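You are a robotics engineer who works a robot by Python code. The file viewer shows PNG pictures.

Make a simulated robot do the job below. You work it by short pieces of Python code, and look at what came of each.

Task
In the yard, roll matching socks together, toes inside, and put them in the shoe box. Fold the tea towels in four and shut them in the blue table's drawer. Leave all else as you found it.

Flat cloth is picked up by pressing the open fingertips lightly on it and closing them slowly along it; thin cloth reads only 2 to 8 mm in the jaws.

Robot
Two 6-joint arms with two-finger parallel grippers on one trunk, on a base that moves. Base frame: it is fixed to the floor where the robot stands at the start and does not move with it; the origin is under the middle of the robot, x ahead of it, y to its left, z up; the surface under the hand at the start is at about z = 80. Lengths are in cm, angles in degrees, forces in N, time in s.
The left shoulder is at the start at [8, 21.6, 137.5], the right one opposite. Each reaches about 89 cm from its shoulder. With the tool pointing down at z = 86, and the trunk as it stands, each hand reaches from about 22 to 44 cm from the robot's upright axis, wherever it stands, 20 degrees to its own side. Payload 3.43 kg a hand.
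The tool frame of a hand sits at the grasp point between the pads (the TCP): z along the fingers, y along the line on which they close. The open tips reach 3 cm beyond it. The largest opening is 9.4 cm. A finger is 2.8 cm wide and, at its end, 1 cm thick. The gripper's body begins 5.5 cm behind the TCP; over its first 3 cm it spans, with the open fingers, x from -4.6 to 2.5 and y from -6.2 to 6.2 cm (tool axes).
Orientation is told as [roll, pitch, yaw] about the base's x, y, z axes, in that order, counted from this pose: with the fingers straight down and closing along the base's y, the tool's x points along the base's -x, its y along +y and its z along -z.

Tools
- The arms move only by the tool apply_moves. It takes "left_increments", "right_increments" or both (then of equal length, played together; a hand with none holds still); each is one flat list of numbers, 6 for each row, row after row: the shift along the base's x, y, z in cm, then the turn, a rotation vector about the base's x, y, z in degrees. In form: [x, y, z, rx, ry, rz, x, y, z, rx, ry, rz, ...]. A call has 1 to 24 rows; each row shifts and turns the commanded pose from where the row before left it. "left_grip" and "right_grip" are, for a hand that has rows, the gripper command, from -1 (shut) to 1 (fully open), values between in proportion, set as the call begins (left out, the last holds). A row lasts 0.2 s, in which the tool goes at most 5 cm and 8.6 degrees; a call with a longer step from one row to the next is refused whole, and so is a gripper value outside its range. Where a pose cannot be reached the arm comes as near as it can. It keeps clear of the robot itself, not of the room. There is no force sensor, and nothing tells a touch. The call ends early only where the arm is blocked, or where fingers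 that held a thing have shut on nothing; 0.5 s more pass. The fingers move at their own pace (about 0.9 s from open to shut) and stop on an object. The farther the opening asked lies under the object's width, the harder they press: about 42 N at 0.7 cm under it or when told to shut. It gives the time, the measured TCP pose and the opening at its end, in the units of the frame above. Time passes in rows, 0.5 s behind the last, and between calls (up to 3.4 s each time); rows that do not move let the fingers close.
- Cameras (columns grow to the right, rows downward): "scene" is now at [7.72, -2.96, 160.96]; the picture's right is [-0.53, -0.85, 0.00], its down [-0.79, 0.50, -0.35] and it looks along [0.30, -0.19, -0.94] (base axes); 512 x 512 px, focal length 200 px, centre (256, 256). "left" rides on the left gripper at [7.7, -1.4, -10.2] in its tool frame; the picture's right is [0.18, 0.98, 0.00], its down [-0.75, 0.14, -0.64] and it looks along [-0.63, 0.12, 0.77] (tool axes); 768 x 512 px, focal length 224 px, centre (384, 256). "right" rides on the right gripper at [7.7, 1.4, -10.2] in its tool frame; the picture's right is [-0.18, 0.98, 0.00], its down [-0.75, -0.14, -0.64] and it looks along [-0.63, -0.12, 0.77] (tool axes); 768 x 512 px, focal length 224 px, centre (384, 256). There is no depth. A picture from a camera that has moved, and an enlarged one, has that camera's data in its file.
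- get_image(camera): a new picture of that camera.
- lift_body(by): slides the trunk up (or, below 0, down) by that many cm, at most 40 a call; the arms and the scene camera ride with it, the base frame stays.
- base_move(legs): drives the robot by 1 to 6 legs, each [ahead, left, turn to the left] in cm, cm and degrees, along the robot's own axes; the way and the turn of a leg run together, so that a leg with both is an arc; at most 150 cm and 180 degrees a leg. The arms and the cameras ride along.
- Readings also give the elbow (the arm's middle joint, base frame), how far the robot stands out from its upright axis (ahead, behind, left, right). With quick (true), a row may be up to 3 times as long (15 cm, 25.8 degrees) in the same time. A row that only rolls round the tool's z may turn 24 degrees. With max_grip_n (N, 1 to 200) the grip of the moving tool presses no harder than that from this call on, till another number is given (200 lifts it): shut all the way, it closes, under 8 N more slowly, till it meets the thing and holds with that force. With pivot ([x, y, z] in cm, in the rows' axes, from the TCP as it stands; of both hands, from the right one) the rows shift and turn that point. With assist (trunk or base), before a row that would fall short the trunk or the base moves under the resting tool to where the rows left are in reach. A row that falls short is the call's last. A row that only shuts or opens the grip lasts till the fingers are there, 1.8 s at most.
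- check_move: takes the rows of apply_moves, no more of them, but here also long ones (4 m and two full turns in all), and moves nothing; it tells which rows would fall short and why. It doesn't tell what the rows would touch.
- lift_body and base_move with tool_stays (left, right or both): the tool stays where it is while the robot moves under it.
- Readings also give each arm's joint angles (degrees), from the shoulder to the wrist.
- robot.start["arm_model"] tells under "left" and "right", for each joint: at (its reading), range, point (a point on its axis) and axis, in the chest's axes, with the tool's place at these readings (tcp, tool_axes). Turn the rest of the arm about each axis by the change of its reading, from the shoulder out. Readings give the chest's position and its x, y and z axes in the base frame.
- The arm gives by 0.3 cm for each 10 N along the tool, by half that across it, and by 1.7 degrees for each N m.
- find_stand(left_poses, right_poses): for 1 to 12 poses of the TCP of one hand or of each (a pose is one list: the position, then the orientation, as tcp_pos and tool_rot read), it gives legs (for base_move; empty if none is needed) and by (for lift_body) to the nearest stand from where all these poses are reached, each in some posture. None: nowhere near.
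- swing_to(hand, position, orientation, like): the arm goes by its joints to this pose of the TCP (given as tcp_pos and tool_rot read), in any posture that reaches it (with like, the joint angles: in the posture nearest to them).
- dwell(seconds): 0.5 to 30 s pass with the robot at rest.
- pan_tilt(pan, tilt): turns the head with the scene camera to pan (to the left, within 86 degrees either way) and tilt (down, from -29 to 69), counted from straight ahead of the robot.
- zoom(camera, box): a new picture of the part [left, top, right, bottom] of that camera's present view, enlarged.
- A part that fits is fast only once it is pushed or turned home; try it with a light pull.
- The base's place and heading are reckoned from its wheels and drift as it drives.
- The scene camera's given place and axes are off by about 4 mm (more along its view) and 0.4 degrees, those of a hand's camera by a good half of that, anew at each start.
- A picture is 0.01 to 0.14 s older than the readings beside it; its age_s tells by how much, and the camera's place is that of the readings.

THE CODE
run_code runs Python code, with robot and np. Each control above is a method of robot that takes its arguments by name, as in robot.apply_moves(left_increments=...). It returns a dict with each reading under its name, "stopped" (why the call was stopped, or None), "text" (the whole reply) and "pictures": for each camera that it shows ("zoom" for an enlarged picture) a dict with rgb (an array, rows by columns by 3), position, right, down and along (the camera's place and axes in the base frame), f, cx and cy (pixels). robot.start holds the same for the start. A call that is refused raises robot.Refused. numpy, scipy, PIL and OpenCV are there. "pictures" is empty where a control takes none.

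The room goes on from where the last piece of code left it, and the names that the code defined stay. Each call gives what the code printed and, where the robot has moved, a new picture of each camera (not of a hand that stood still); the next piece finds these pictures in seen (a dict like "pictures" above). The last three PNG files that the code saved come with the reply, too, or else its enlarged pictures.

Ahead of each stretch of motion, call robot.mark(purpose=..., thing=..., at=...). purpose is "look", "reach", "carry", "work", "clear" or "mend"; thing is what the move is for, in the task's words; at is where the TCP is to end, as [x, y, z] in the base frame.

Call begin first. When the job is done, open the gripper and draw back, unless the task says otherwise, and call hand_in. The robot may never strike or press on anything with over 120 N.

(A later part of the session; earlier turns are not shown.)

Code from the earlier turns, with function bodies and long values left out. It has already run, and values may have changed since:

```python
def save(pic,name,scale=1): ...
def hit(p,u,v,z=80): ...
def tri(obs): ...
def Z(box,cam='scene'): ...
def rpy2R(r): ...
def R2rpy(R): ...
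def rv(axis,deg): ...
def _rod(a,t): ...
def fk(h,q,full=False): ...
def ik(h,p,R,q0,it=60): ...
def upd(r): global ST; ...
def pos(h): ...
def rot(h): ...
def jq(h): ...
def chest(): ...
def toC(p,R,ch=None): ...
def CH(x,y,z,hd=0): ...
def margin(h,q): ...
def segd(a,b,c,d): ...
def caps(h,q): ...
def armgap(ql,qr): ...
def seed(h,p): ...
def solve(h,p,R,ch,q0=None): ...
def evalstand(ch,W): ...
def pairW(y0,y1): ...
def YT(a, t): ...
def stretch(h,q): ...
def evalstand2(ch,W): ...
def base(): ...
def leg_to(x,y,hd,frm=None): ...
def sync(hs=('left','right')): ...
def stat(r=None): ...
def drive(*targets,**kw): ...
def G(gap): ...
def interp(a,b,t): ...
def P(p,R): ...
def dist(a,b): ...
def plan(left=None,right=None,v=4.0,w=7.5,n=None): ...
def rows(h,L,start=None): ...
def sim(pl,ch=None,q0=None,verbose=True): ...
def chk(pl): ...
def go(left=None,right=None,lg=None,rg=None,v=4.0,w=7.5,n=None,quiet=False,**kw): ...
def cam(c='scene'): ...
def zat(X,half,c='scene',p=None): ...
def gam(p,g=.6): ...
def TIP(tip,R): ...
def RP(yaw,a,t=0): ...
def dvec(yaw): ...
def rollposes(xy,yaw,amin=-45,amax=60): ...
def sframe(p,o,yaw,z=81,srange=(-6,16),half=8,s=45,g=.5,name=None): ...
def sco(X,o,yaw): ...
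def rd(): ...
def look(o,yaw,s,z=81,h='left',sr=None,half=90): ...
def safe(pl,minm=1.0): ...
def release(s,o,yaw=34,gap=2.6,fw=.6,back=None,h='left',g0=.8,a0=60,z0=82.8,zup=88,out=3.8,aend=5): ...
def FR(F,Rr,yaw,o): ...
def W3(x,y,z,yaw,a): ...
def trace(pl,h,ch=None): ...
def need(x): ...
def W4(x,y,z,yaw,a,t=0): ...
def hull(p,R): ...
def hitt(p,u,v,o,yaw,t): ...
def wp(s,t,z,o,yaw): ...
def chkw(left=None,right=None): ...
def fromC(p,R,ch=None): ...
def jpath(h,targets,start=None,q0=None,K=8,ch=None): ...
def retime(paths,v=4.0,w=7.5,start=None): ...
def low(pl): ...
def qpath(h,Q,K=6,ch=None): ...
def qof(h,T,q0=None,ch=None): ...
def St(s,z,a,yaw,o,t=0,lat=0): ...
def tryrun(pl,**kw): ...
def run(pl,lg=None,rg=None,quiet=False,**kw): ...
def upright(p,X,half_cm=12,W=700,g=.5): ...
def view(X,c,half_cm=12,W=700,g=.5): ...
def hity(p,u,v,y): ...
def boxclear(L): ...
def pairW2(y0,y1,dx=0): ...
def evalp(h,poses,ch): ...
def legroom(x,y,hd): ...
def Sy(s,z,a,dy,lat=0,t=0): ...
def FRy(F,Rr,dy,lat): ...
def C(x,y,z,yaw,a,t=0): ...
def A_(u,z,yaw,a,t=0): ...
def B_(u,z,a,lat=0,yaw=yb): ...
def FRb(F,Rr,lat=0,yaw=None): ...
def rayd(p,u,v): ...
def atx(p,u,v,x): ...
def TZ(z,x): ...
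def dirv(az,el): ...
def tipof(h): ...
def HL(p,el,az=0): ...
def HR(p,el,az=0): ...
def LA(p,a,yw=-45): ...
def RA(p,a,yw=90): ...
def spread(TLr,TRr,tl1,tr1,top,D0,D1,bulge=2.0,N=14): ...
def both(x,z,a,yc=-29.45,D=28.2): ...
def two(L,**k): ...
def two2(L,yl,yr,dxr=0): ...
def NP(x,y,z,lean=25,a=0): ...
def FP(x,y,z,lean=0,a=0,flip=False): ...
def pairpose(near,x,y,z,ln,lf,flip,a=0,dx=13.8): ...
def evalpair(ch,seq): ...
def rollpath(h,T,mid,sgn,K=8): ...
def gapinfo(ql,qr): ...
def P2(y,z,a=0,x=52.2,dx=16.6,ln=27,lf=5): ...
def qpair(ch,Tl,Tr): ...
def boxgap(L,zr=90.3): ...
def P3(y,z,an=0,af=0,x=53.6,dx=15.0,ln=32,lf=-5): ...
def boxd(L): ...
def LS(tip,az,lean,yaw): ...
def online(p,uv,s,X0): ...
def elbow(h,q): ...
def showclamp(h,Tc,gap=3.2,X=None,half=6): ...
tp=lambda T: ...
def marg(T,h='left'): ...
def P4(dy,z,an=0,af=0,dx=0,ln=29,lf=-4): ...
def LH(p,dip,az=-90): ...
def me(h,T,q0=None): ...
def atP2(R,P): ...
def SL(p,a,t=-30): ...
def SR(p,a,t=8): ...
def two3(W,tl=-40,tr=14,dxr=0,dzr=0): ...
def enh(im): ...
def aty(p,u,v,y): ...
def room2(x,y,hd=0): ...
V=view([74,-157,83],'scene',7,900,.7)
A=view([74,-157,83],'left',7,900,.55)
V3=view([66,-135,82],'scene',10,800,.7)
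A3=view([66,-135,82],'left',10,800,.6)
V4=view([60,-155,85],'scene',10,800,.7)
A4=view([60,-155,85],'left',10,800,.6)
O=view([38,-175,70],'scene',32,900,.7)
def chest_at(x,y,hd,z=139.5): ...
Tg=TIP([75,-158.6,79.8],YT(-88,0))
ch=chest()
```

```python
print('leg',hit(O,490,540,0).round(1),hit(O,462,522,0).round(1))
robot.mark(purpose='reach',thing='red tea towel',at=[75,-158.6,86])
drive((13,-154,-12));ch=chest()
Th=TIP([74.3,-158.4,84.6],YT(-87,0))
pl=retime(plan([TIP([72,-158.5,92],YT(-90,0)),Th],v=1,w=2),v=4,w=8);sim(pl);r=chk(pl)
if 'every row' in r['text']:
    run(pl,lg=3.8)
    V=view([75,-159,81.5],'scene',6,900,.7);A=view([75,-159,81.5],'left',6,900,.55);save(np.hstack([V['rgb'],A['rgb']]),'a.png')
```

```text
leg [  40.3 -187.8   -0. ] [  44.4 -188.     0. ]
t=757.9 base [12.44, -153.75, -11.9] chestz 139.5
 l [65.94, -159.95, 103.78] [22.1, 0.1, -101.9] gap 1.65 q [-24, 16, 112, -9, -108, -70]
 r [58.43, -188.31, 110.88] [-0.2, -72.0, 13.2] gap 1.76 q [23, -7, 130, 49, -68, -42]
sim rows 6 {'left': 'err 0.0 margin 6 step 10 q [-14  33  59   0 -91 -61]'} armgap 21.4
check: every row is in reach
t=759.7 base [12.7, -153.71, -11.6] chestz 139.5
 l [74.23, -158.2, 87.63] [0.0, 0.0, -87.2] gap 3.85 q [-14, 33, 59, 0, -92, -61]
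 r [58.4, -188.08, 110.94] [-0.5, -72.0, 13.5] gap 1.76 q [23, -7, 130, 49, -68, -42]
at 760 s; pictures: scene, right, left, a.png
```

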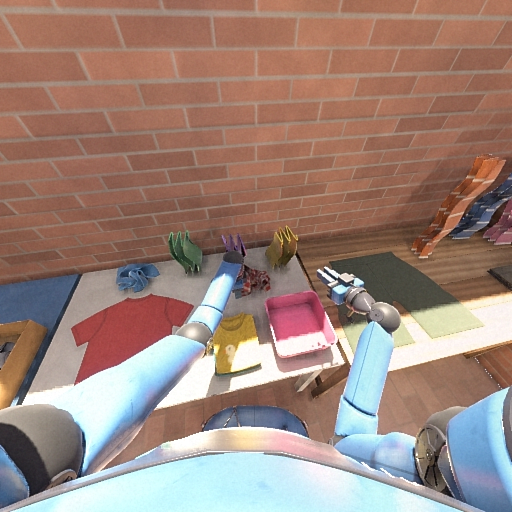

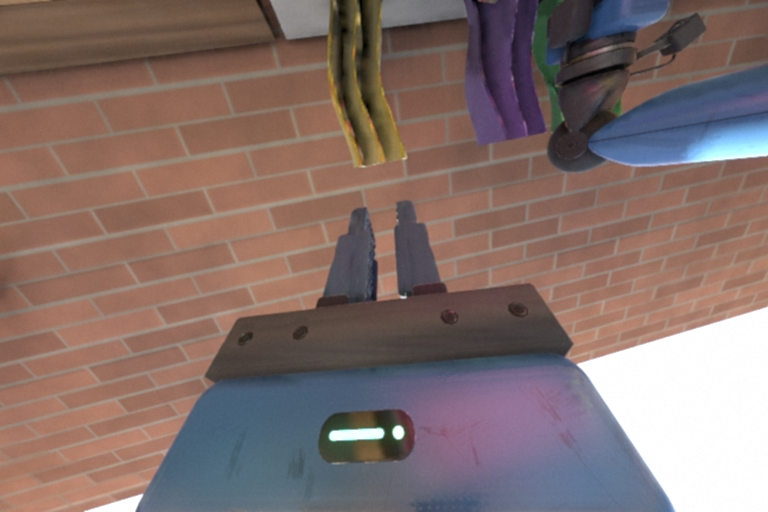

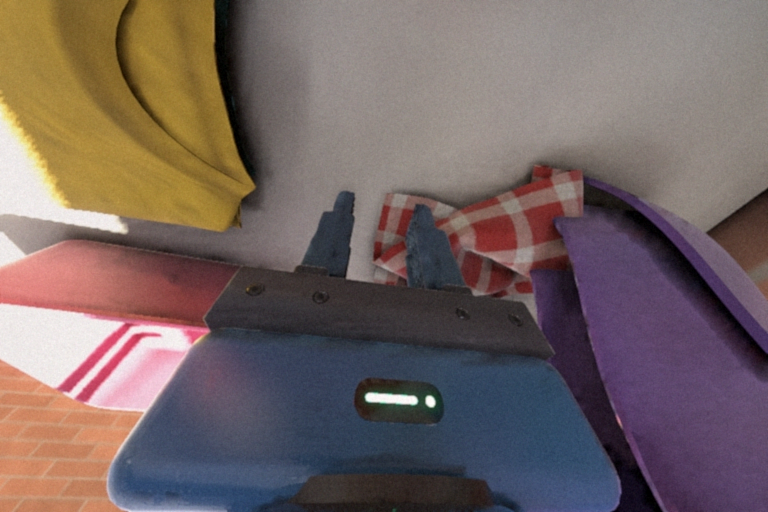

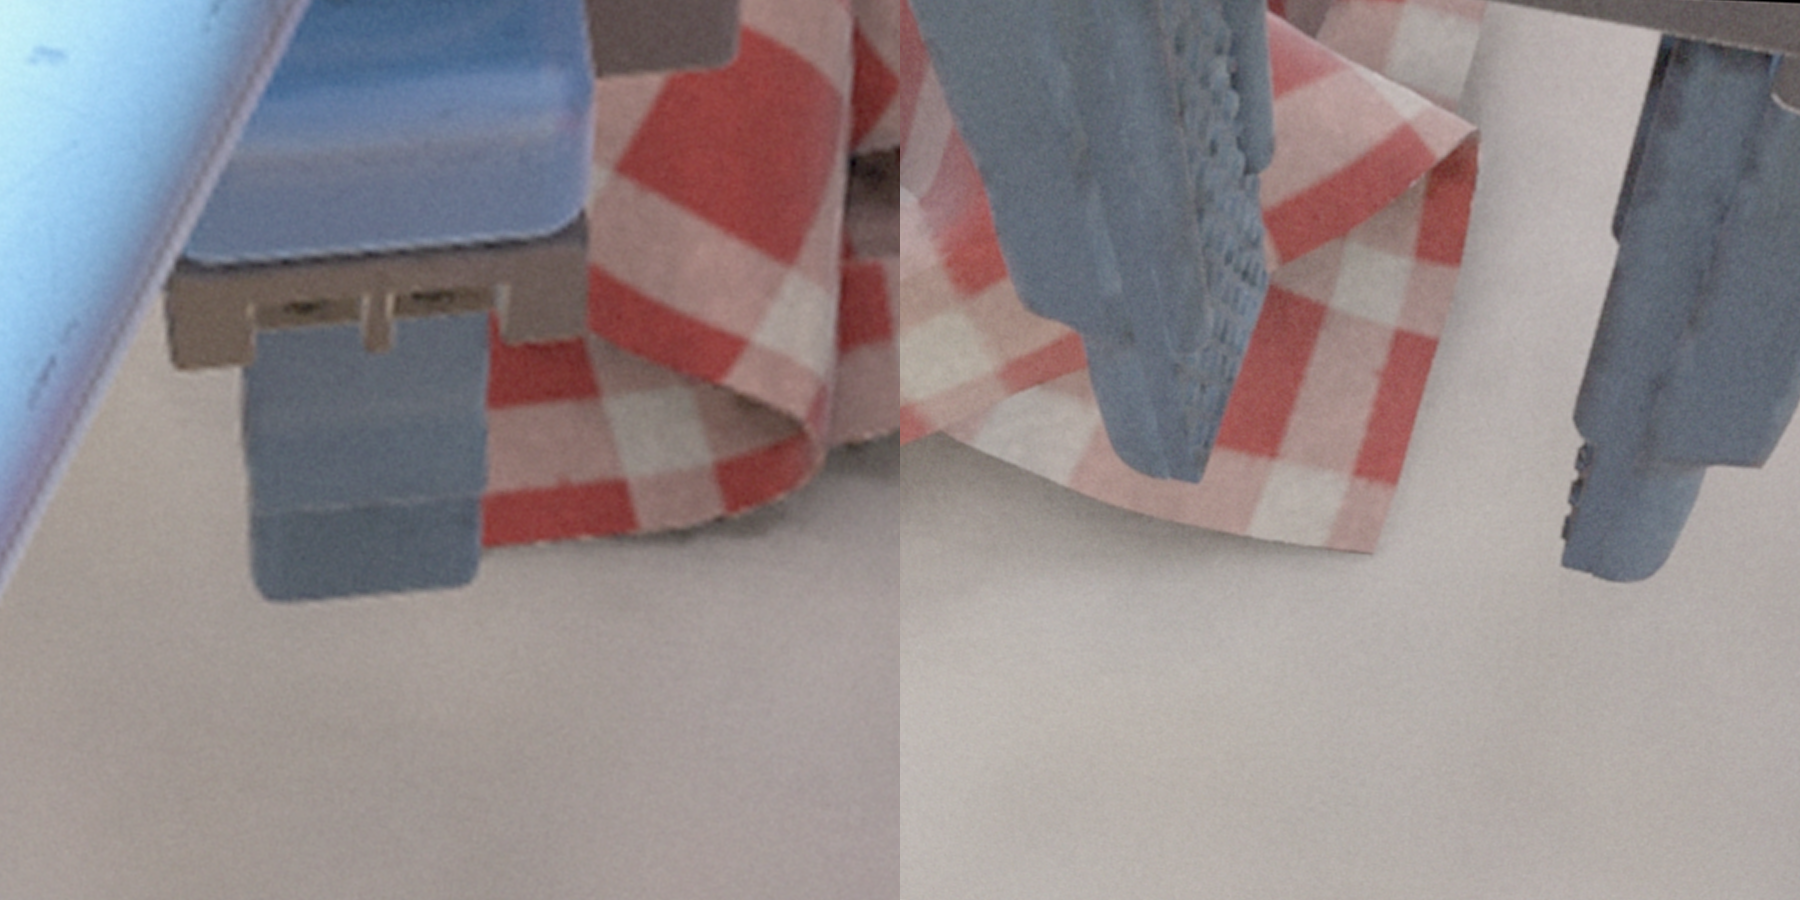

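```python
for k,(a,b) in {'sh2':((640,528),(538,340)),'sh3':((726,512),(556,268)),'c2':((627,476),(492,330)),'top':((720,381),(535,165))}.items():
    X,e=tri([(V,*a),(A,*b)]);print(k,X.round(2),e)
for z in(80.1,80.4): print(z,'corner',hit(A,473,553,z).round(2),'sh',hit(A,538,340,z).round(2),'lh',hit(A,350,540,z+.1).round(2),hit(A,170,485,z+.4).round(2))
for z in(82.5,83.2): print(z,'upper hem',hit(A,375,270,z).round(2),hit(A,185,368,z).round(2))
print(tipof('left'))
```

```text
sh2 [  74.36 -161.58   80.48] [0.12, 0.12]
sh3 [  74.4  -162.73   80.74] [0.13, 0.13]
c2 [  75.04 -161.44   80.69] [0.1, 0.1]
top [  74.86 -162.57   83.21] [0.05, 0.05]
80.1 corner [  74.44 -158.26   80.1 ] sh [  74.5  -161.93   80.1 ] lh [  76.12 -157.91   80.2 ] [  78.74 -157.85   80.5 ]
80.4 corner [  74.41 -158.13   80.4 ] sh [  74.46 -161.74   80.4 ] lh [  76.06 -157.78   80.5 ] [  78.63 -157.73   80.8 ]
82.5 upper hem [  76.61 -160.83   82.5 ] [  78.47 -158.64   82.5 ]
83.2 upper hem [  76.42 -160.35   83.2 ] [  78.19 -158.27   83.2 ]
[  74.3 -158.4   84.6]
at 760 s; pictures: none, as the robot has not moved
```

```python
Rg=YT(-89,0);Tg=TIP([74.95,-159.1,79.8],Rg)
robot.mark(purpose='reach',thing='red tea towel',at=[float(x) for x in Tg[0]])
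go(left=[TIP([74.0,-158.1,82.3],Rg),TIP([74.9,-159.05,81.4],Rg),Tg],n=[1,2,2]);print(Tg[0])
V=view([75,-159,81],'scene',5,900,.7);A=view([75,-159,81],'left',5,900,.55);save(np.hstack([V['rgb'],A['rgb']]),'a.png')
```

```text
t=761.2 base [12.69, -153.7, -11.6] chestz 139.5
 l [74.89, -158.94, 83.34] [0.7, -0.2, -88.7] gap 3.83 q [-15, 37, 43, 0, -80, -62]
 r [58.2, -188.01, 111.03] [-0.6, -72.1, 13.7] gap 1.76 q [23, -7, 130, 49, -68, -42]
[  74.95 -159.1    82.8 ]
at 761 s; pictures: scene, left, a.png
```

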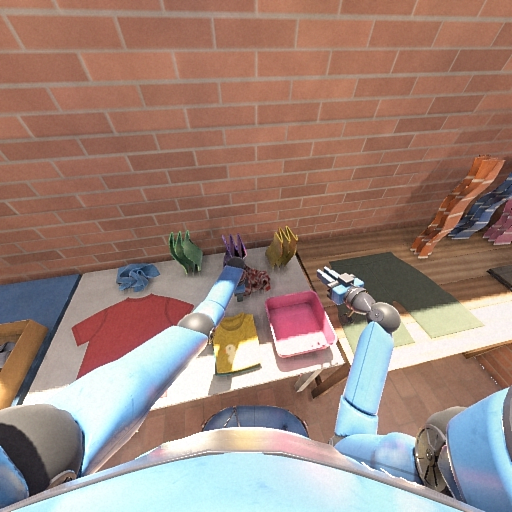

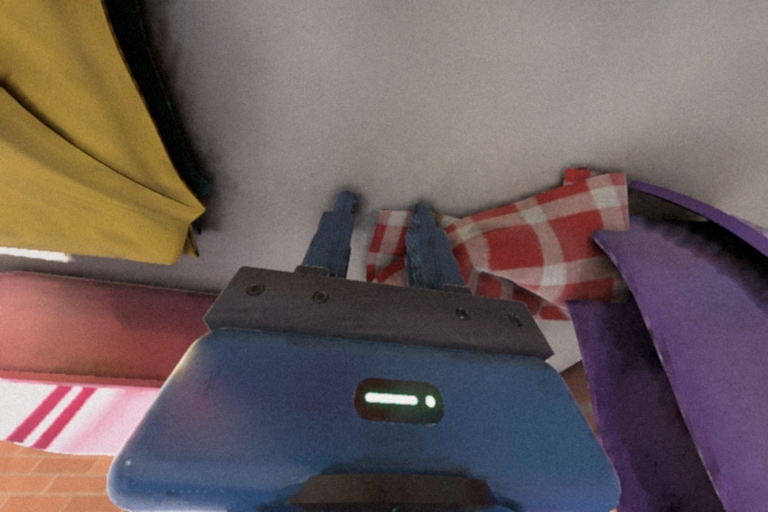

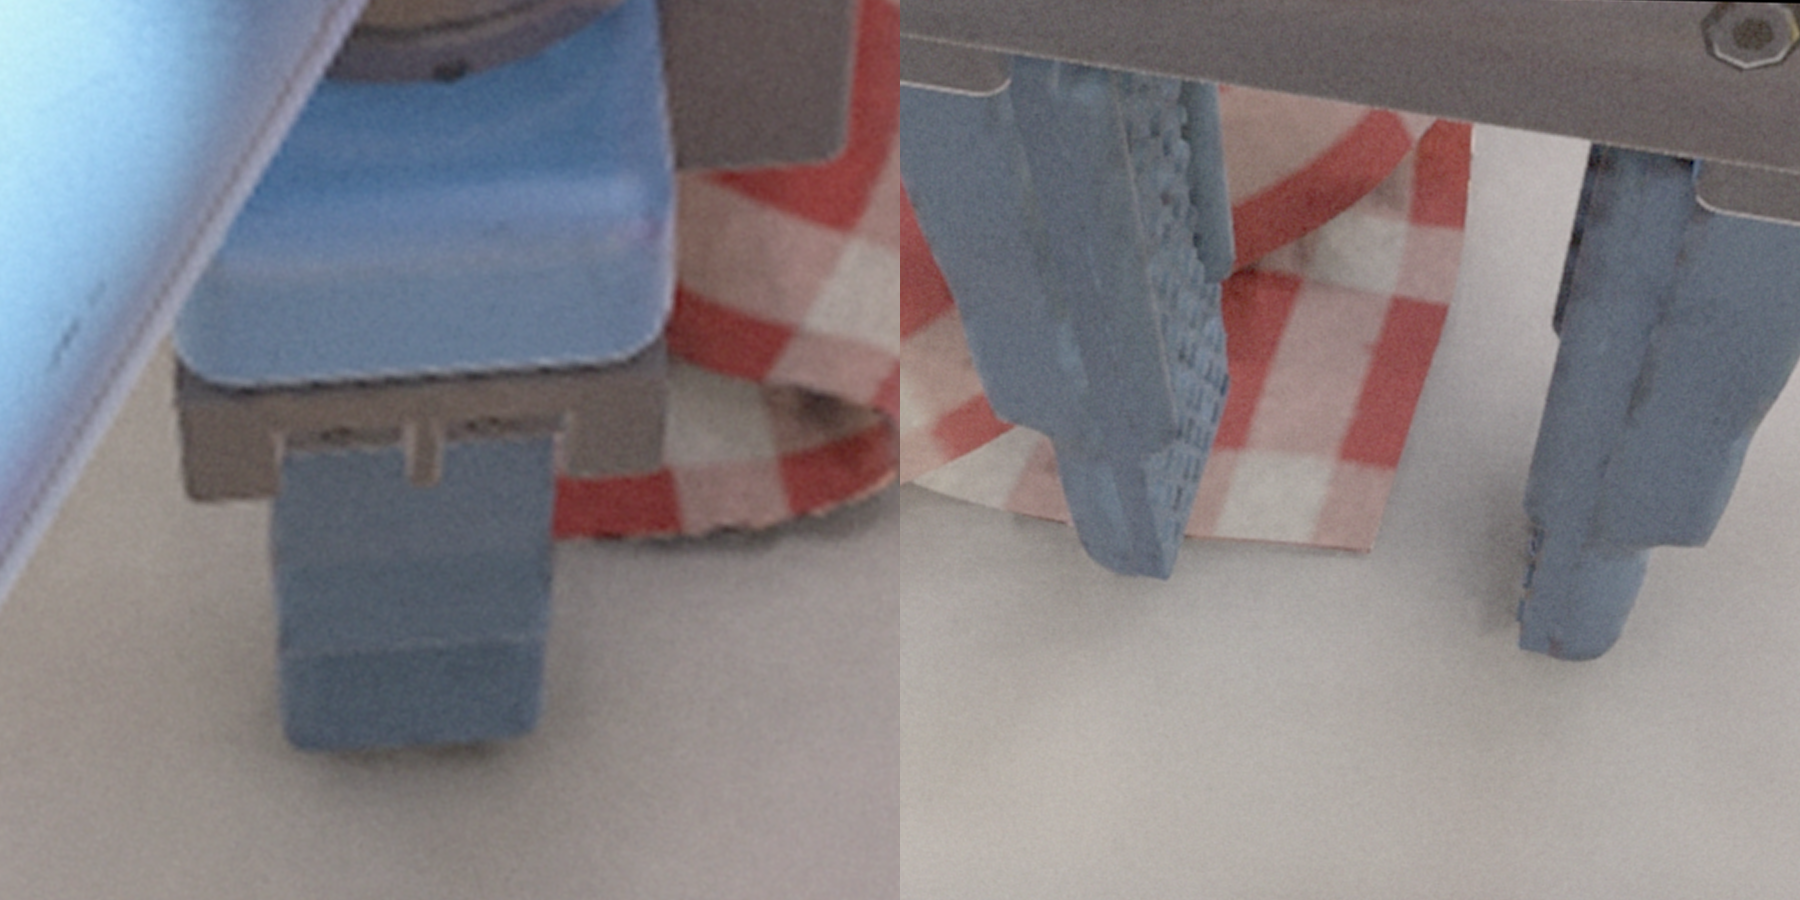

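```python
Tg=TIP([74.95,-159.1,79.75],rv([0,1,0],-2)@Rg)
go(left=[Tg],lg=2.8,n=[1],quiet=True);go(left=[Tg],lg=1.7,n=[1])
A=view([75,-159,81],'left',4,900,.55);save(A['rgb'],'a.png')
```

```text
t=763.1 base [12.7, -153.71, -11.6] chestz 139.5
 l [74.94, -158.99, 83.29] [2.7, -0.5, -88.9] gap 1.52 q [-15, 35, 47, -1, -79, -62]
 r [58.32, -188.06, 110.99] [-0.6, -72.1, 13.6] gap 1.76 q [23, -7, 130, 49, -68, -42]
at 763 s; pictures: scene, left, a.png
```

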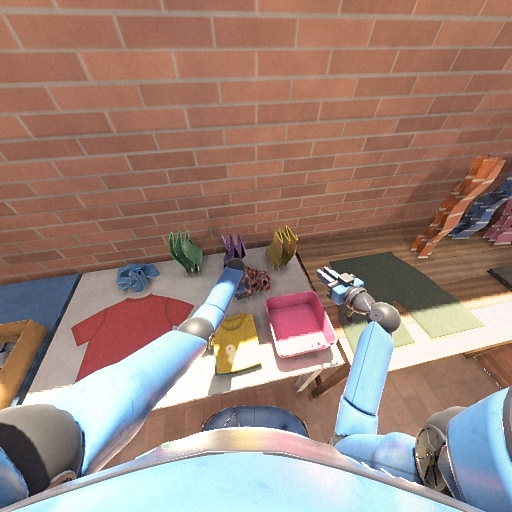

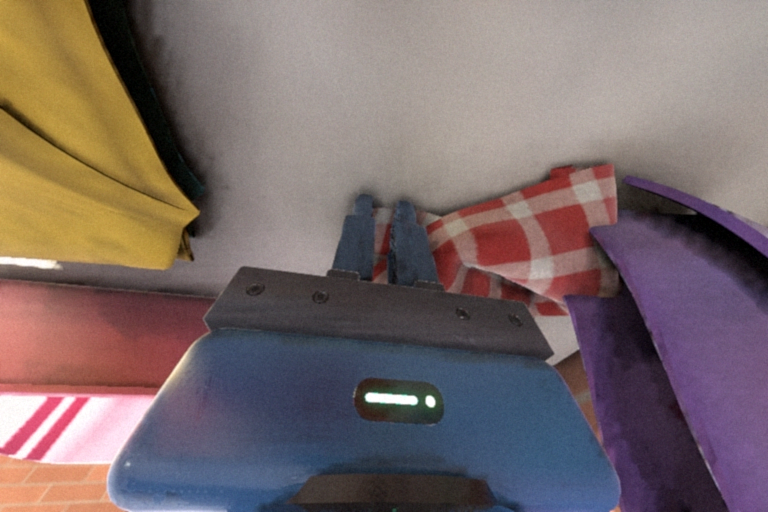

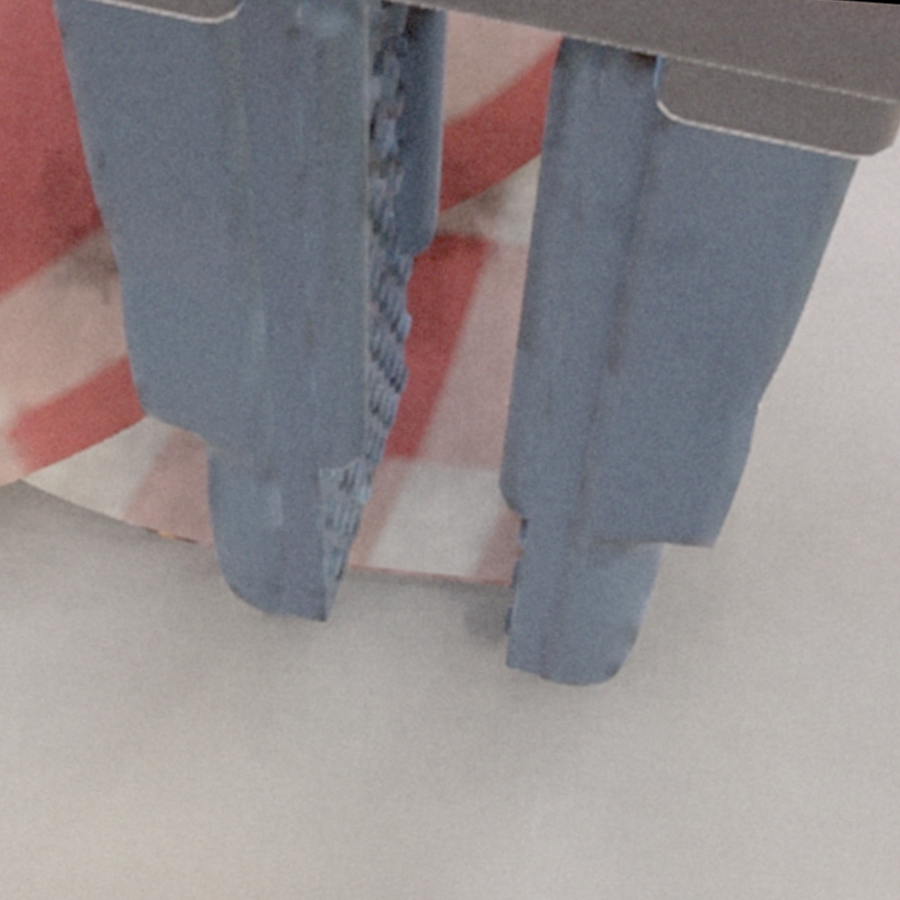

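```python
print(hit(A,510,584,80.3).round(2),hit(A,370,572,80.3).round(2),hit(A,508,666,80.3).round(2),hit(A,326,620,80.3).round(2))
robot.mark(purpose='mend',thing='red tea towel',at=[75.5,-159.3,82.8])
go(left=[TIP([75.0,-159.1,81.2],Rg)],n=[1],quiet=True)
go(left=[TIP([75.45,-159.3,81.2],Rg)],lg=3.3,n=[2])
A=view([75,-159,81],'left',4.5,900,.55);save(A['rgb'],'a.png')
```

```text
[  74.23 -158.2    80.3 ] [  75.47 -158.     80.3 ] [  74.06 -157.41   80.3 ] [  75.71 -157.43   80.3 ]
t=765.2 base [12.7, -153.71, -11.6] chestz 139.5
 l [75.29, -159.07, 84.2] [0.3, 0.0, -88.9] gap 3.28 q [-15, 37, 45, 0, -82, -62]
 r [58.39, -188.06, 110.96] [-0.5, -72.0, 13.5] gap 1.76 q [23, -7, 130, 49, -68, -42]
at 765 s; pictures: scene, left, a.png
```

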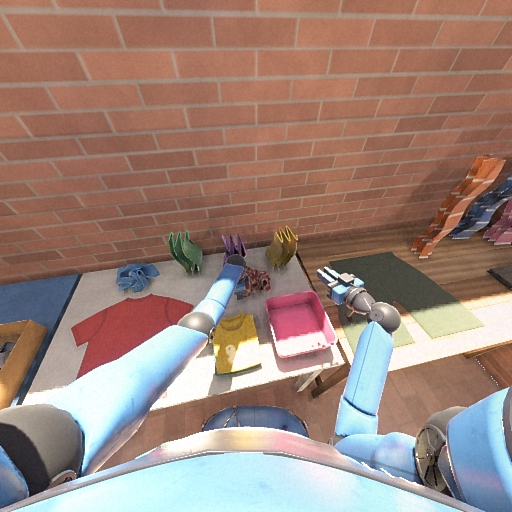

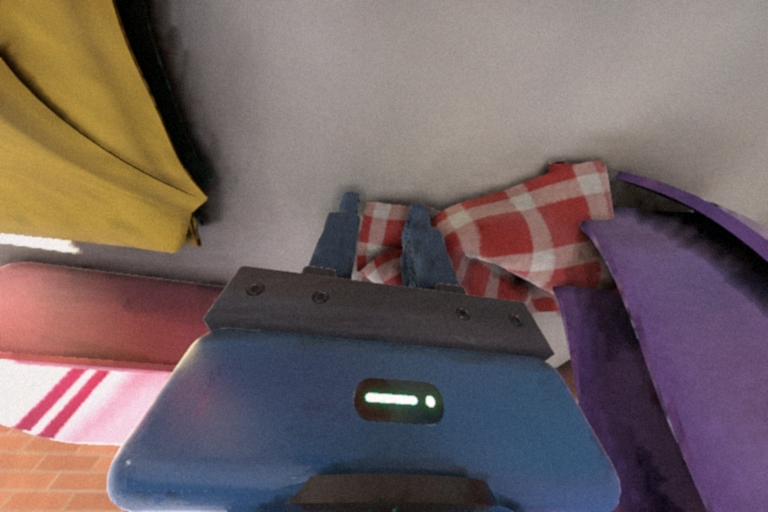

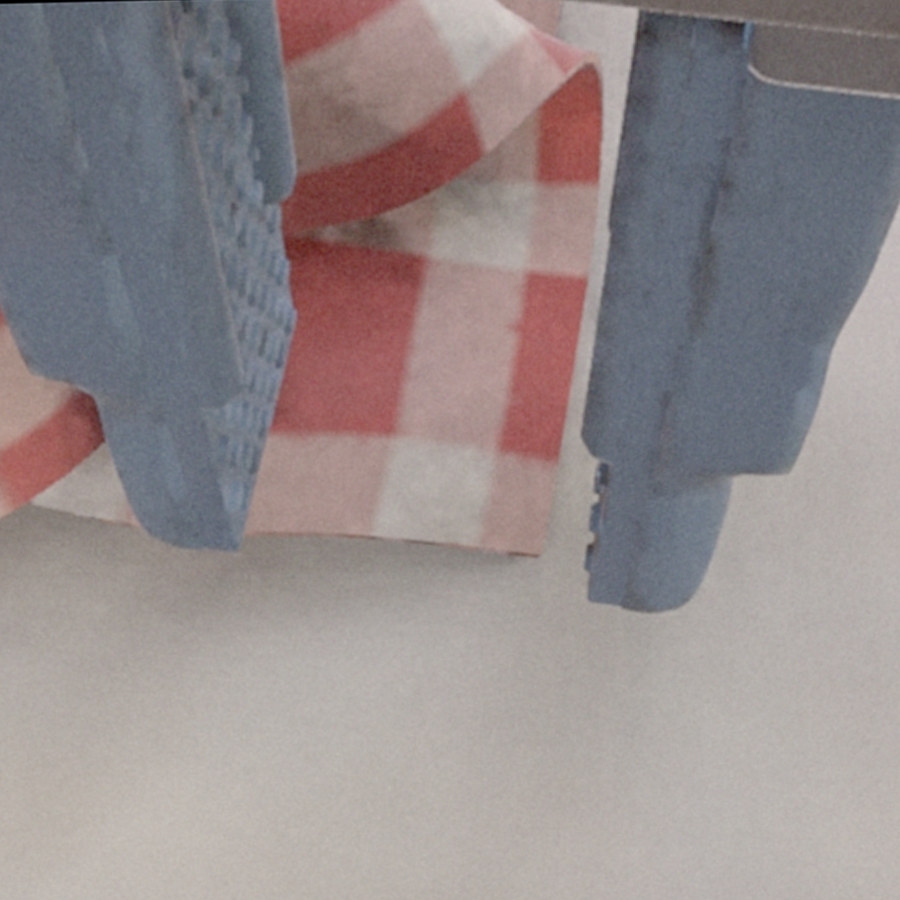

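```python
print(hit(A,541,555,80.3).round(2),hit(A,588,277,80.3).round(2))
Tg=TIP([76.35,-159.45,79.8],Rg)
robot.mark(purpose='reach',thing='red tea towel',at=[float(x) for x in Tg[0]])
go(left=[TIP([76.4,-159.45,81.1],Rg),Tg],n=[1,2])
A0=view([76,-159,81],'left',4.5,800,.55)
go(left=[Tg],lg=1.8,n=[1])
A=view([76,-159,81],'left',4.5,800,.55);save(np.hstack([A0['rgb'],A['rgb']]),'a.png')
```

```text
[  73.95 -158.35   80.3 ] [  73.92 -161.89   80.3 ]
t=766.2 base [12.69, -153.7, -11.6] chestz 139.5
 l [76.35, -159.22, 83.43] [0.9, -0.2, -88.8] gap 3.28 q [-14, 41, 35, 0, -76, -62]
 r [58.18, -187.99, 111.06] [-0.7, -72.1, 13.7] gap 1.76 q [23, -7, 130, 49, -68, -42]
t=767.3 base [12.71, -153.71, -11.6] chestz 139.5
 l [76.66, -159.34, 83.44] [0.8, -0.3, -89.0] gap 1.69 q [-14, 42, 34, 0, -75, -63]
 r [58.3, -188.04, 111.0] [-0.6, -72.1, 13.6] gap 1.76 q [23, -7, 130, 49, -68, -42]
at 767 s; pictures: scene, left, a.png
```

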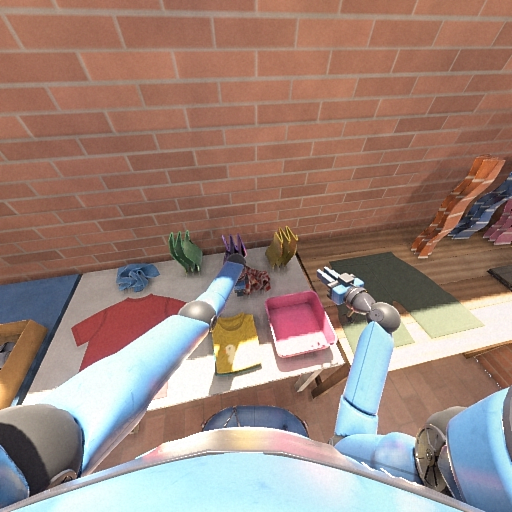

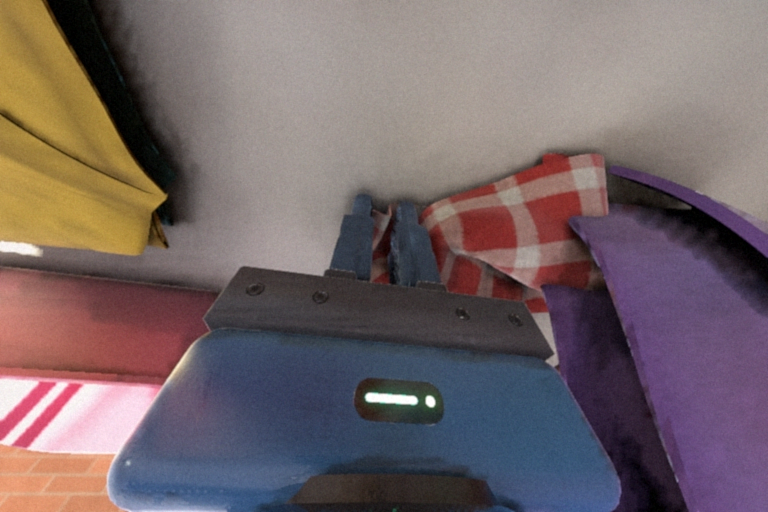

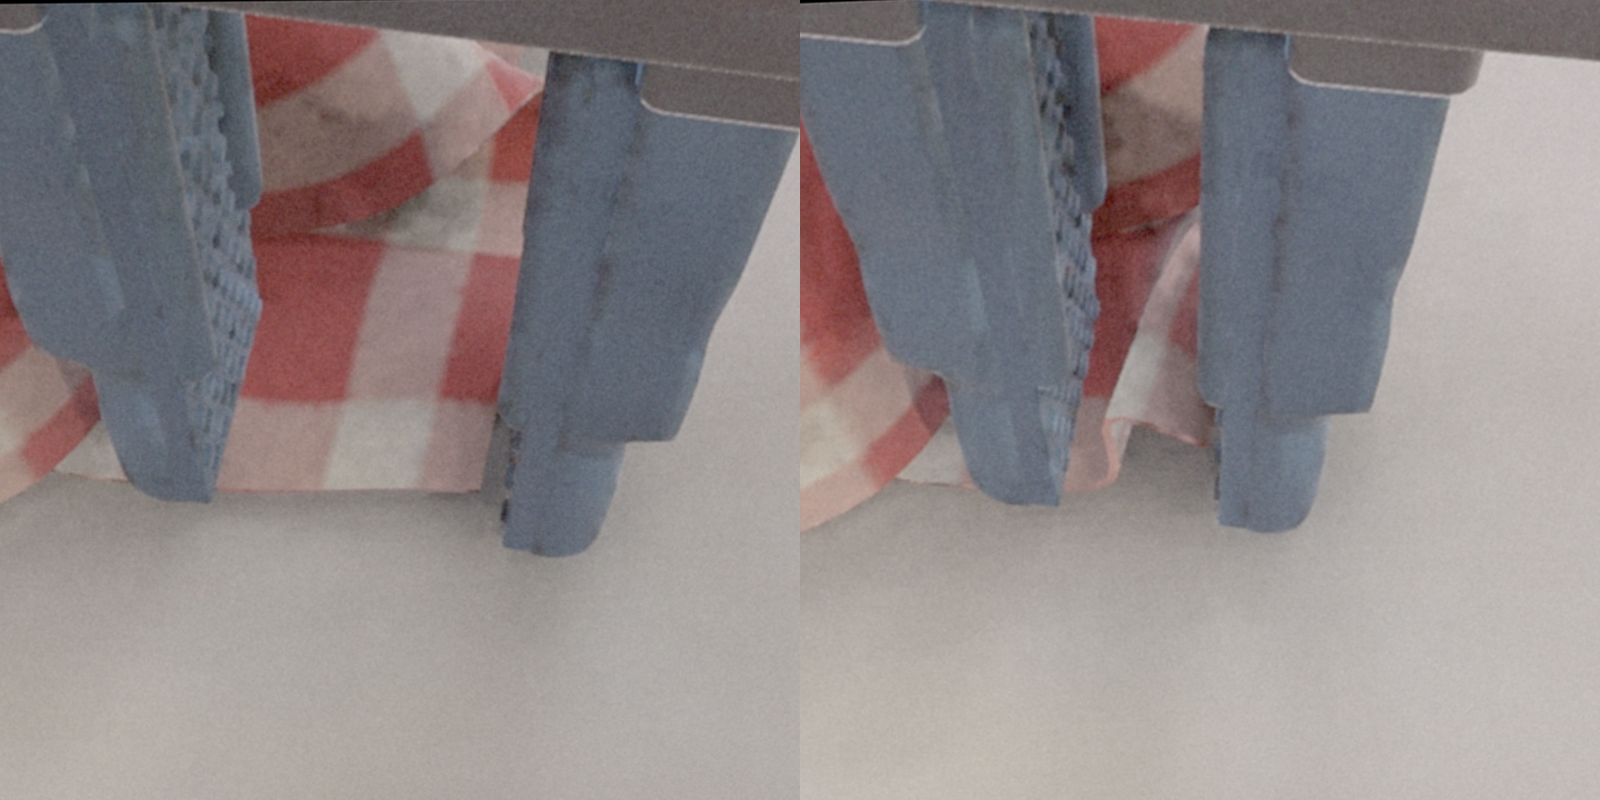

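```python
go(left=[Tg],lg=0,n=[2])
A0=view([76,-159,81],'left',4.5,800,.55)
robot.mark(purpose='carry',thing='red tea towel',at=[68,-157,94])
go(left=[TIP([75,-159.2,83],Rg),LA([70,-158,88],5,-89),LA([66,-157,93],12,-89)],v=2.2)
A=view(tipof('left'),'left',9,800,.55);save(np.hstack([A0['rgb'],A['rgb']]),'a.png')
V=view([76,-162,85],'scene',20,900,.7);save(V['rgb'],'b.png')
```

```text
t=768.5 base [12.7, -153.71, -11.6] chestz 139.5
 l [76.56, -159.32, 83.42] [0.5, -0.6, -88.9] gap 0.24 q [-14, 42, 34, 0, -76, -63]
 r [58.29, -188.07, 111.0] [-0.6, -72.1, 13.6] gap 1.76 q [23, -7, 130, 49, -68, -42]
t=771.1 base [12.7, -153.71, -11.6] chestz 139.5
 l [65.24, -156.74, 95.94] [12.0, -0.5, -88.9] gap 0.22 q [-20, 14, 103, -6, -106, -59]
 r [58.41, -188.06, 110.95] [-0.5, -72.0, 13.5] gap 1.76 q [23, -7, 130, 49, -68, -42]
at 771 s; pictures: scene, left, a.png, b.png
```

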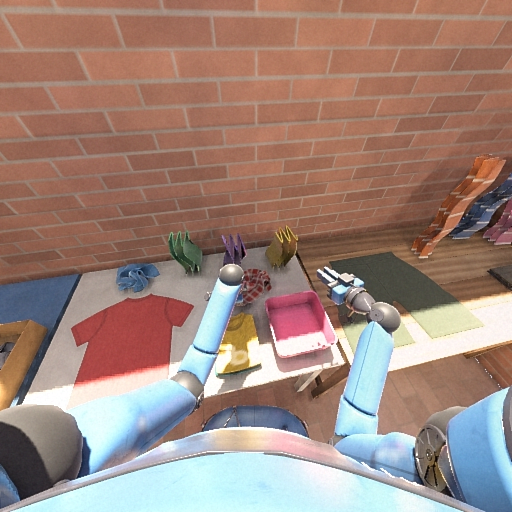

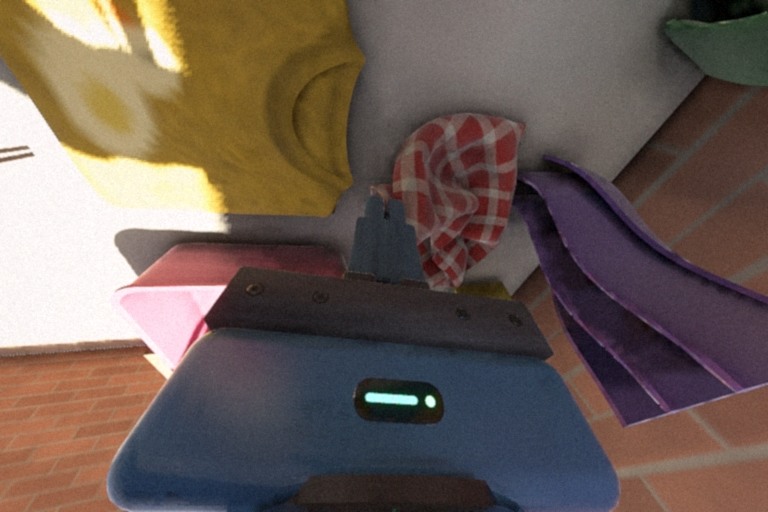

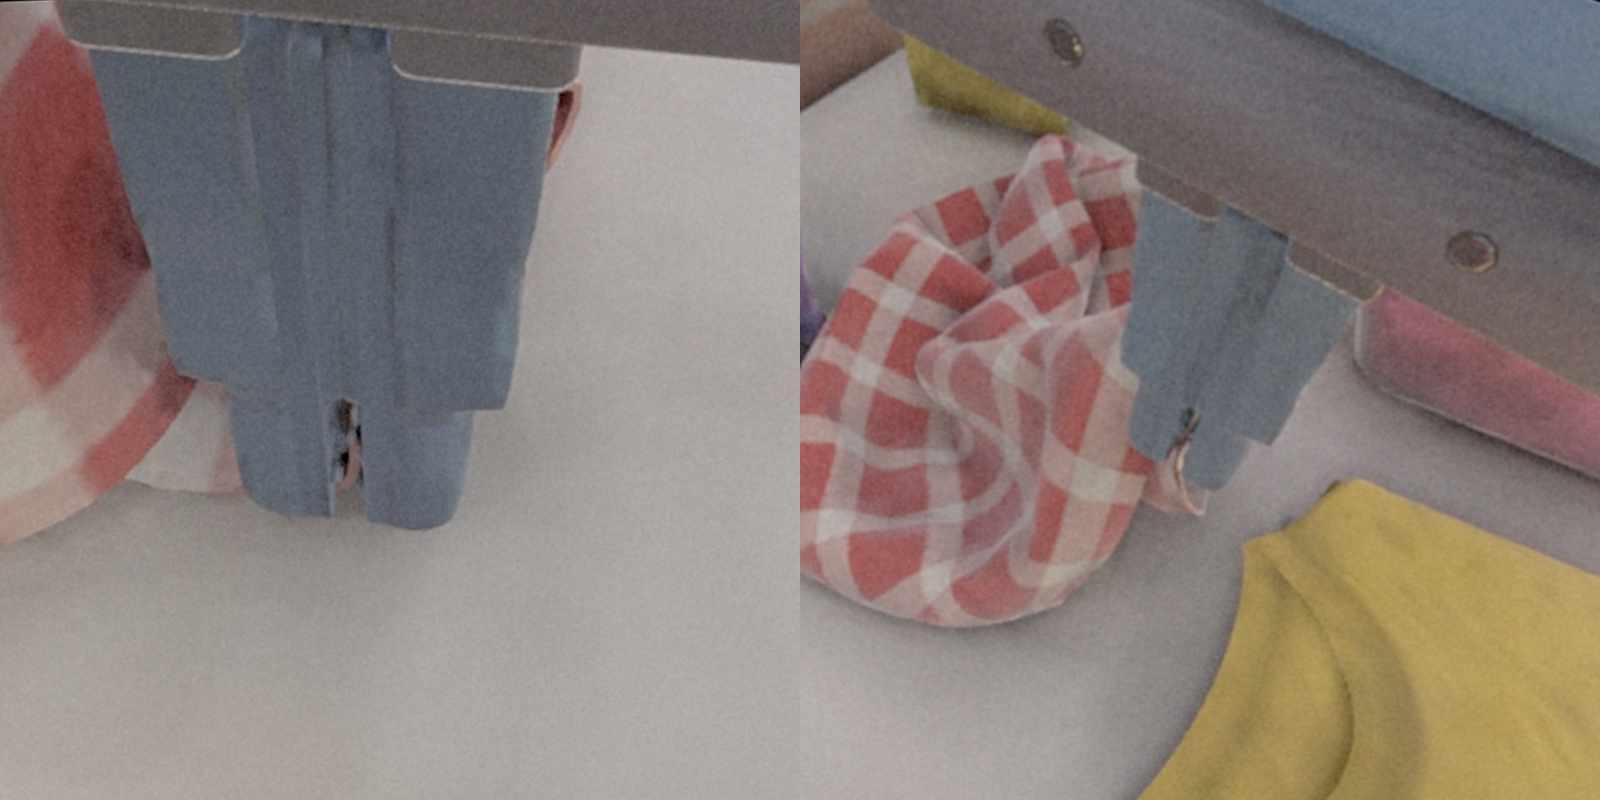

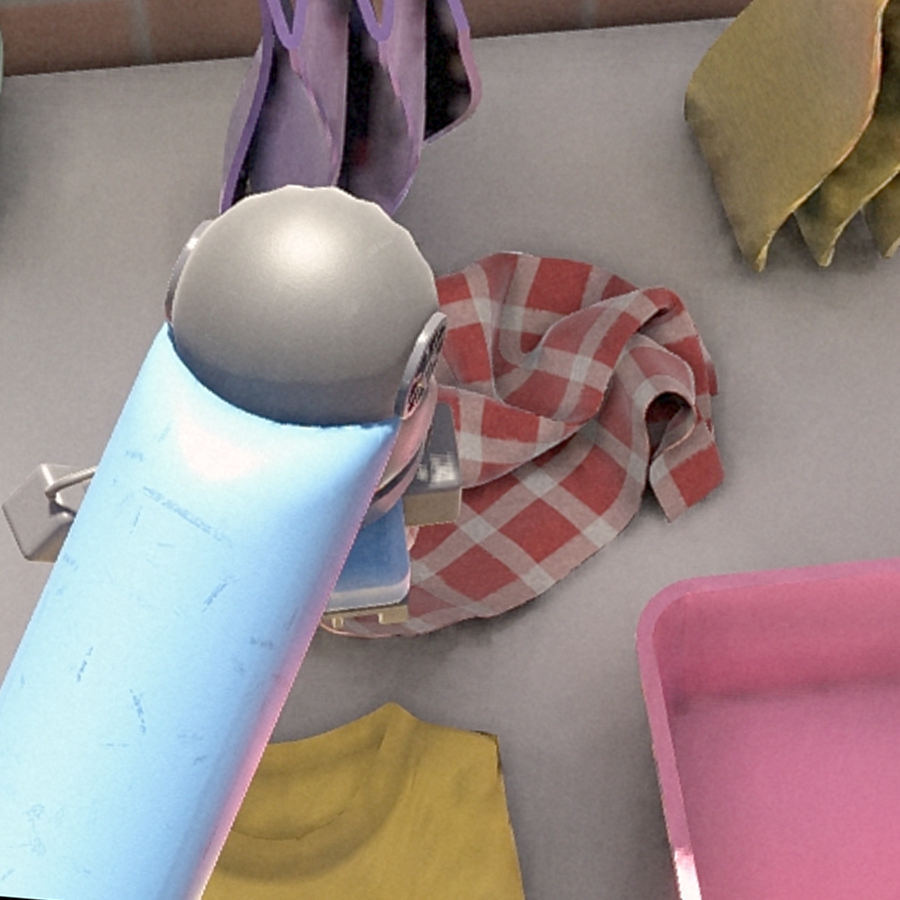

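```python
ch=chest()
def LHang(p,az,a=74,yw=-80): return TIP(p,rv([0,0,1],az)@LA([0,0,0],a,yw)[1])
W_=[LHang([70,-157,105],-6,32,-88),LHang([72,-156,122],-18,58,-84),LHang([72,-152.5,146.5],-41.6,84,-80)]
pl=retime(plan(W_,v=1,w=2),v=3.5,w=7);sim(pl);r=chk(pl)
if 'every row' in r['text']:
    robot.mark(purpose='carry',thing='red tea towel',at=[float(x) for x in W_[-1][0]])
    run(pl)
```

```text
sim rows 15 {'left': 'err 0.0 margin 4 step 7 q [   6   46  139   37 -100  -77]'} armgap 22.2
check: every row is in reach
t=774.8 base [12.7, -153.71, -11.6] chestz 139.5
 l [69.67, -150.23, 146.8] [83.9, -9.9, -130.5] gap 0.22 q [7, 46, 140, 37, -100, -77]
 r [58.4, -188.06, 110.95] [-0.5, -72.0, 13.5] gap 1.76 q [23, -7, 130, 49, -68, -42]
at 775 s; pictures: scene, left
```

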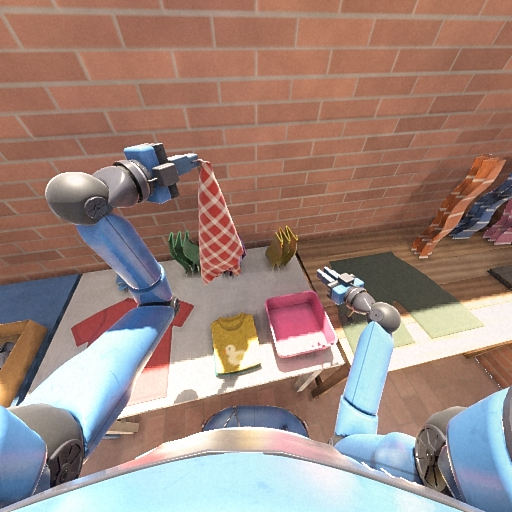

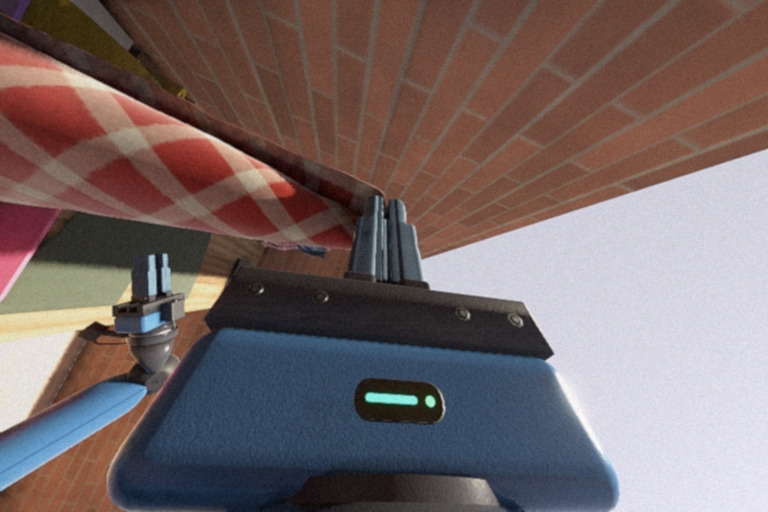

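```python
print([(x,y,legroom(x,y,0)) for x,y in((3,-110),(3,-77),(3,-40),(4,-10),(5,5),(6,5))])
robot.mark(purpose='carry',thing='red tea towel',at=[61,20,146.8])
drive((3,-112,0),(4,4,0))
V=view([60,15,118],'scene',32,1000,.7);save(V['rgb'],'a.png')
```

```text
[(3, -110, np.float64(12.3)), (3, -77, np.float64(8.0)), (3, -40, np.float64(13.8)), (4, -10, np.float64(12.4)), (5, 5, np.float64(6.5)), (6, 5, np.float64(5.5))]
t=785.1 base [3.88, 1.11, -0.2] chestz 139.5
 l [58.91, 16.42, 146.8] [83.9, -9.9, -118.6] gap 0.22 q [7, 46, 140, 37, -101, -77]
 r [55.66, -22.96, 110.98] [-0.8, -72.0, 25.6] gap 1.76 q [23, -7, 130, 49, -68, -42]
at 786 s; pictures: scene, right, left, a.png
```

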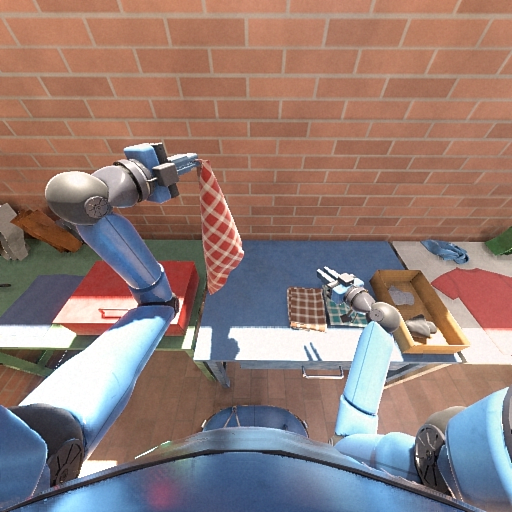

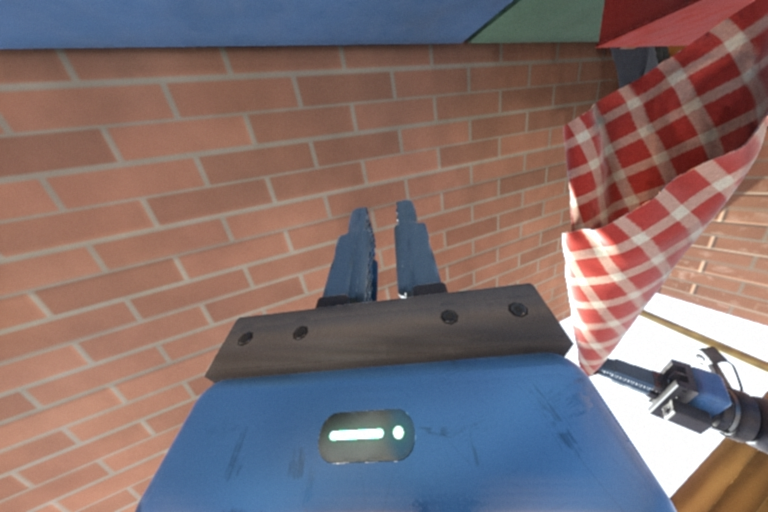

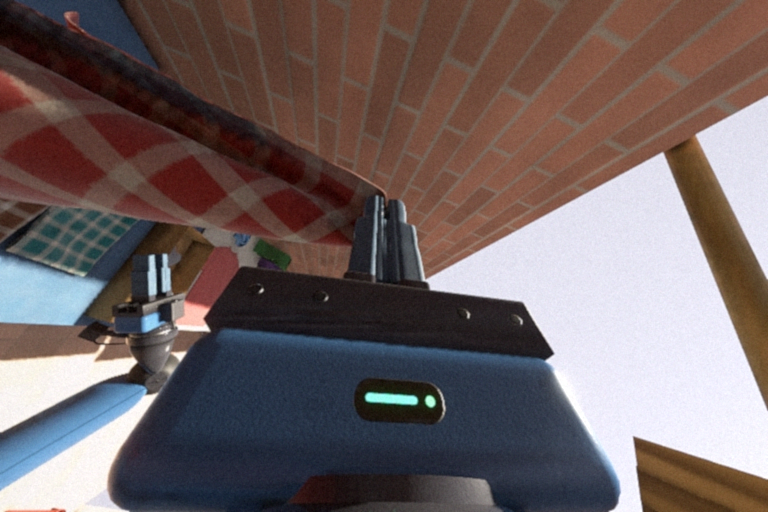

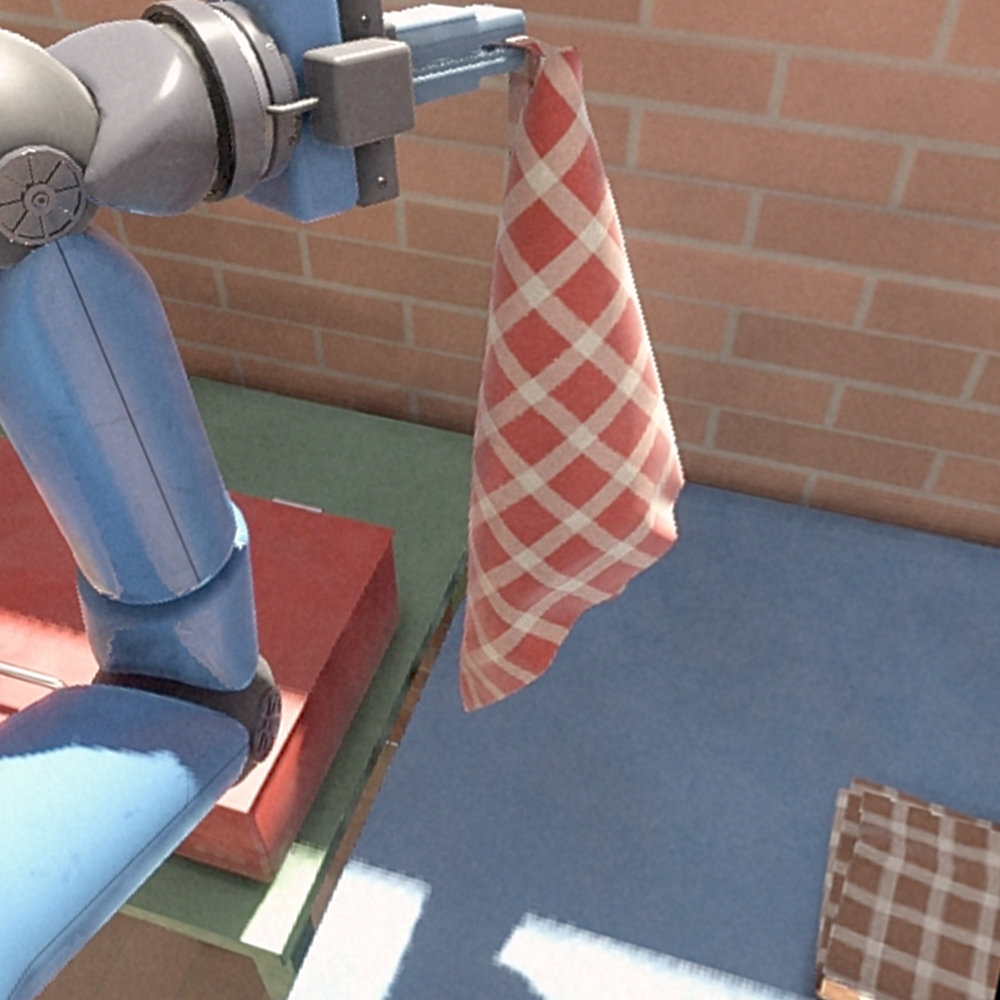

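```python
O=view([55,-15,80],'scene',48,1100,.7);save(O['rgb'],'b.png')
VS=view([62,12,116],'scene',22,900,.7);VR=view([62,12,114],'right',26,900,.6);save(np.hstack([VS['rgb'],VR['rgb']]),'a.png')
```

```text
at 791 s; pictures: b.png, a.png
```

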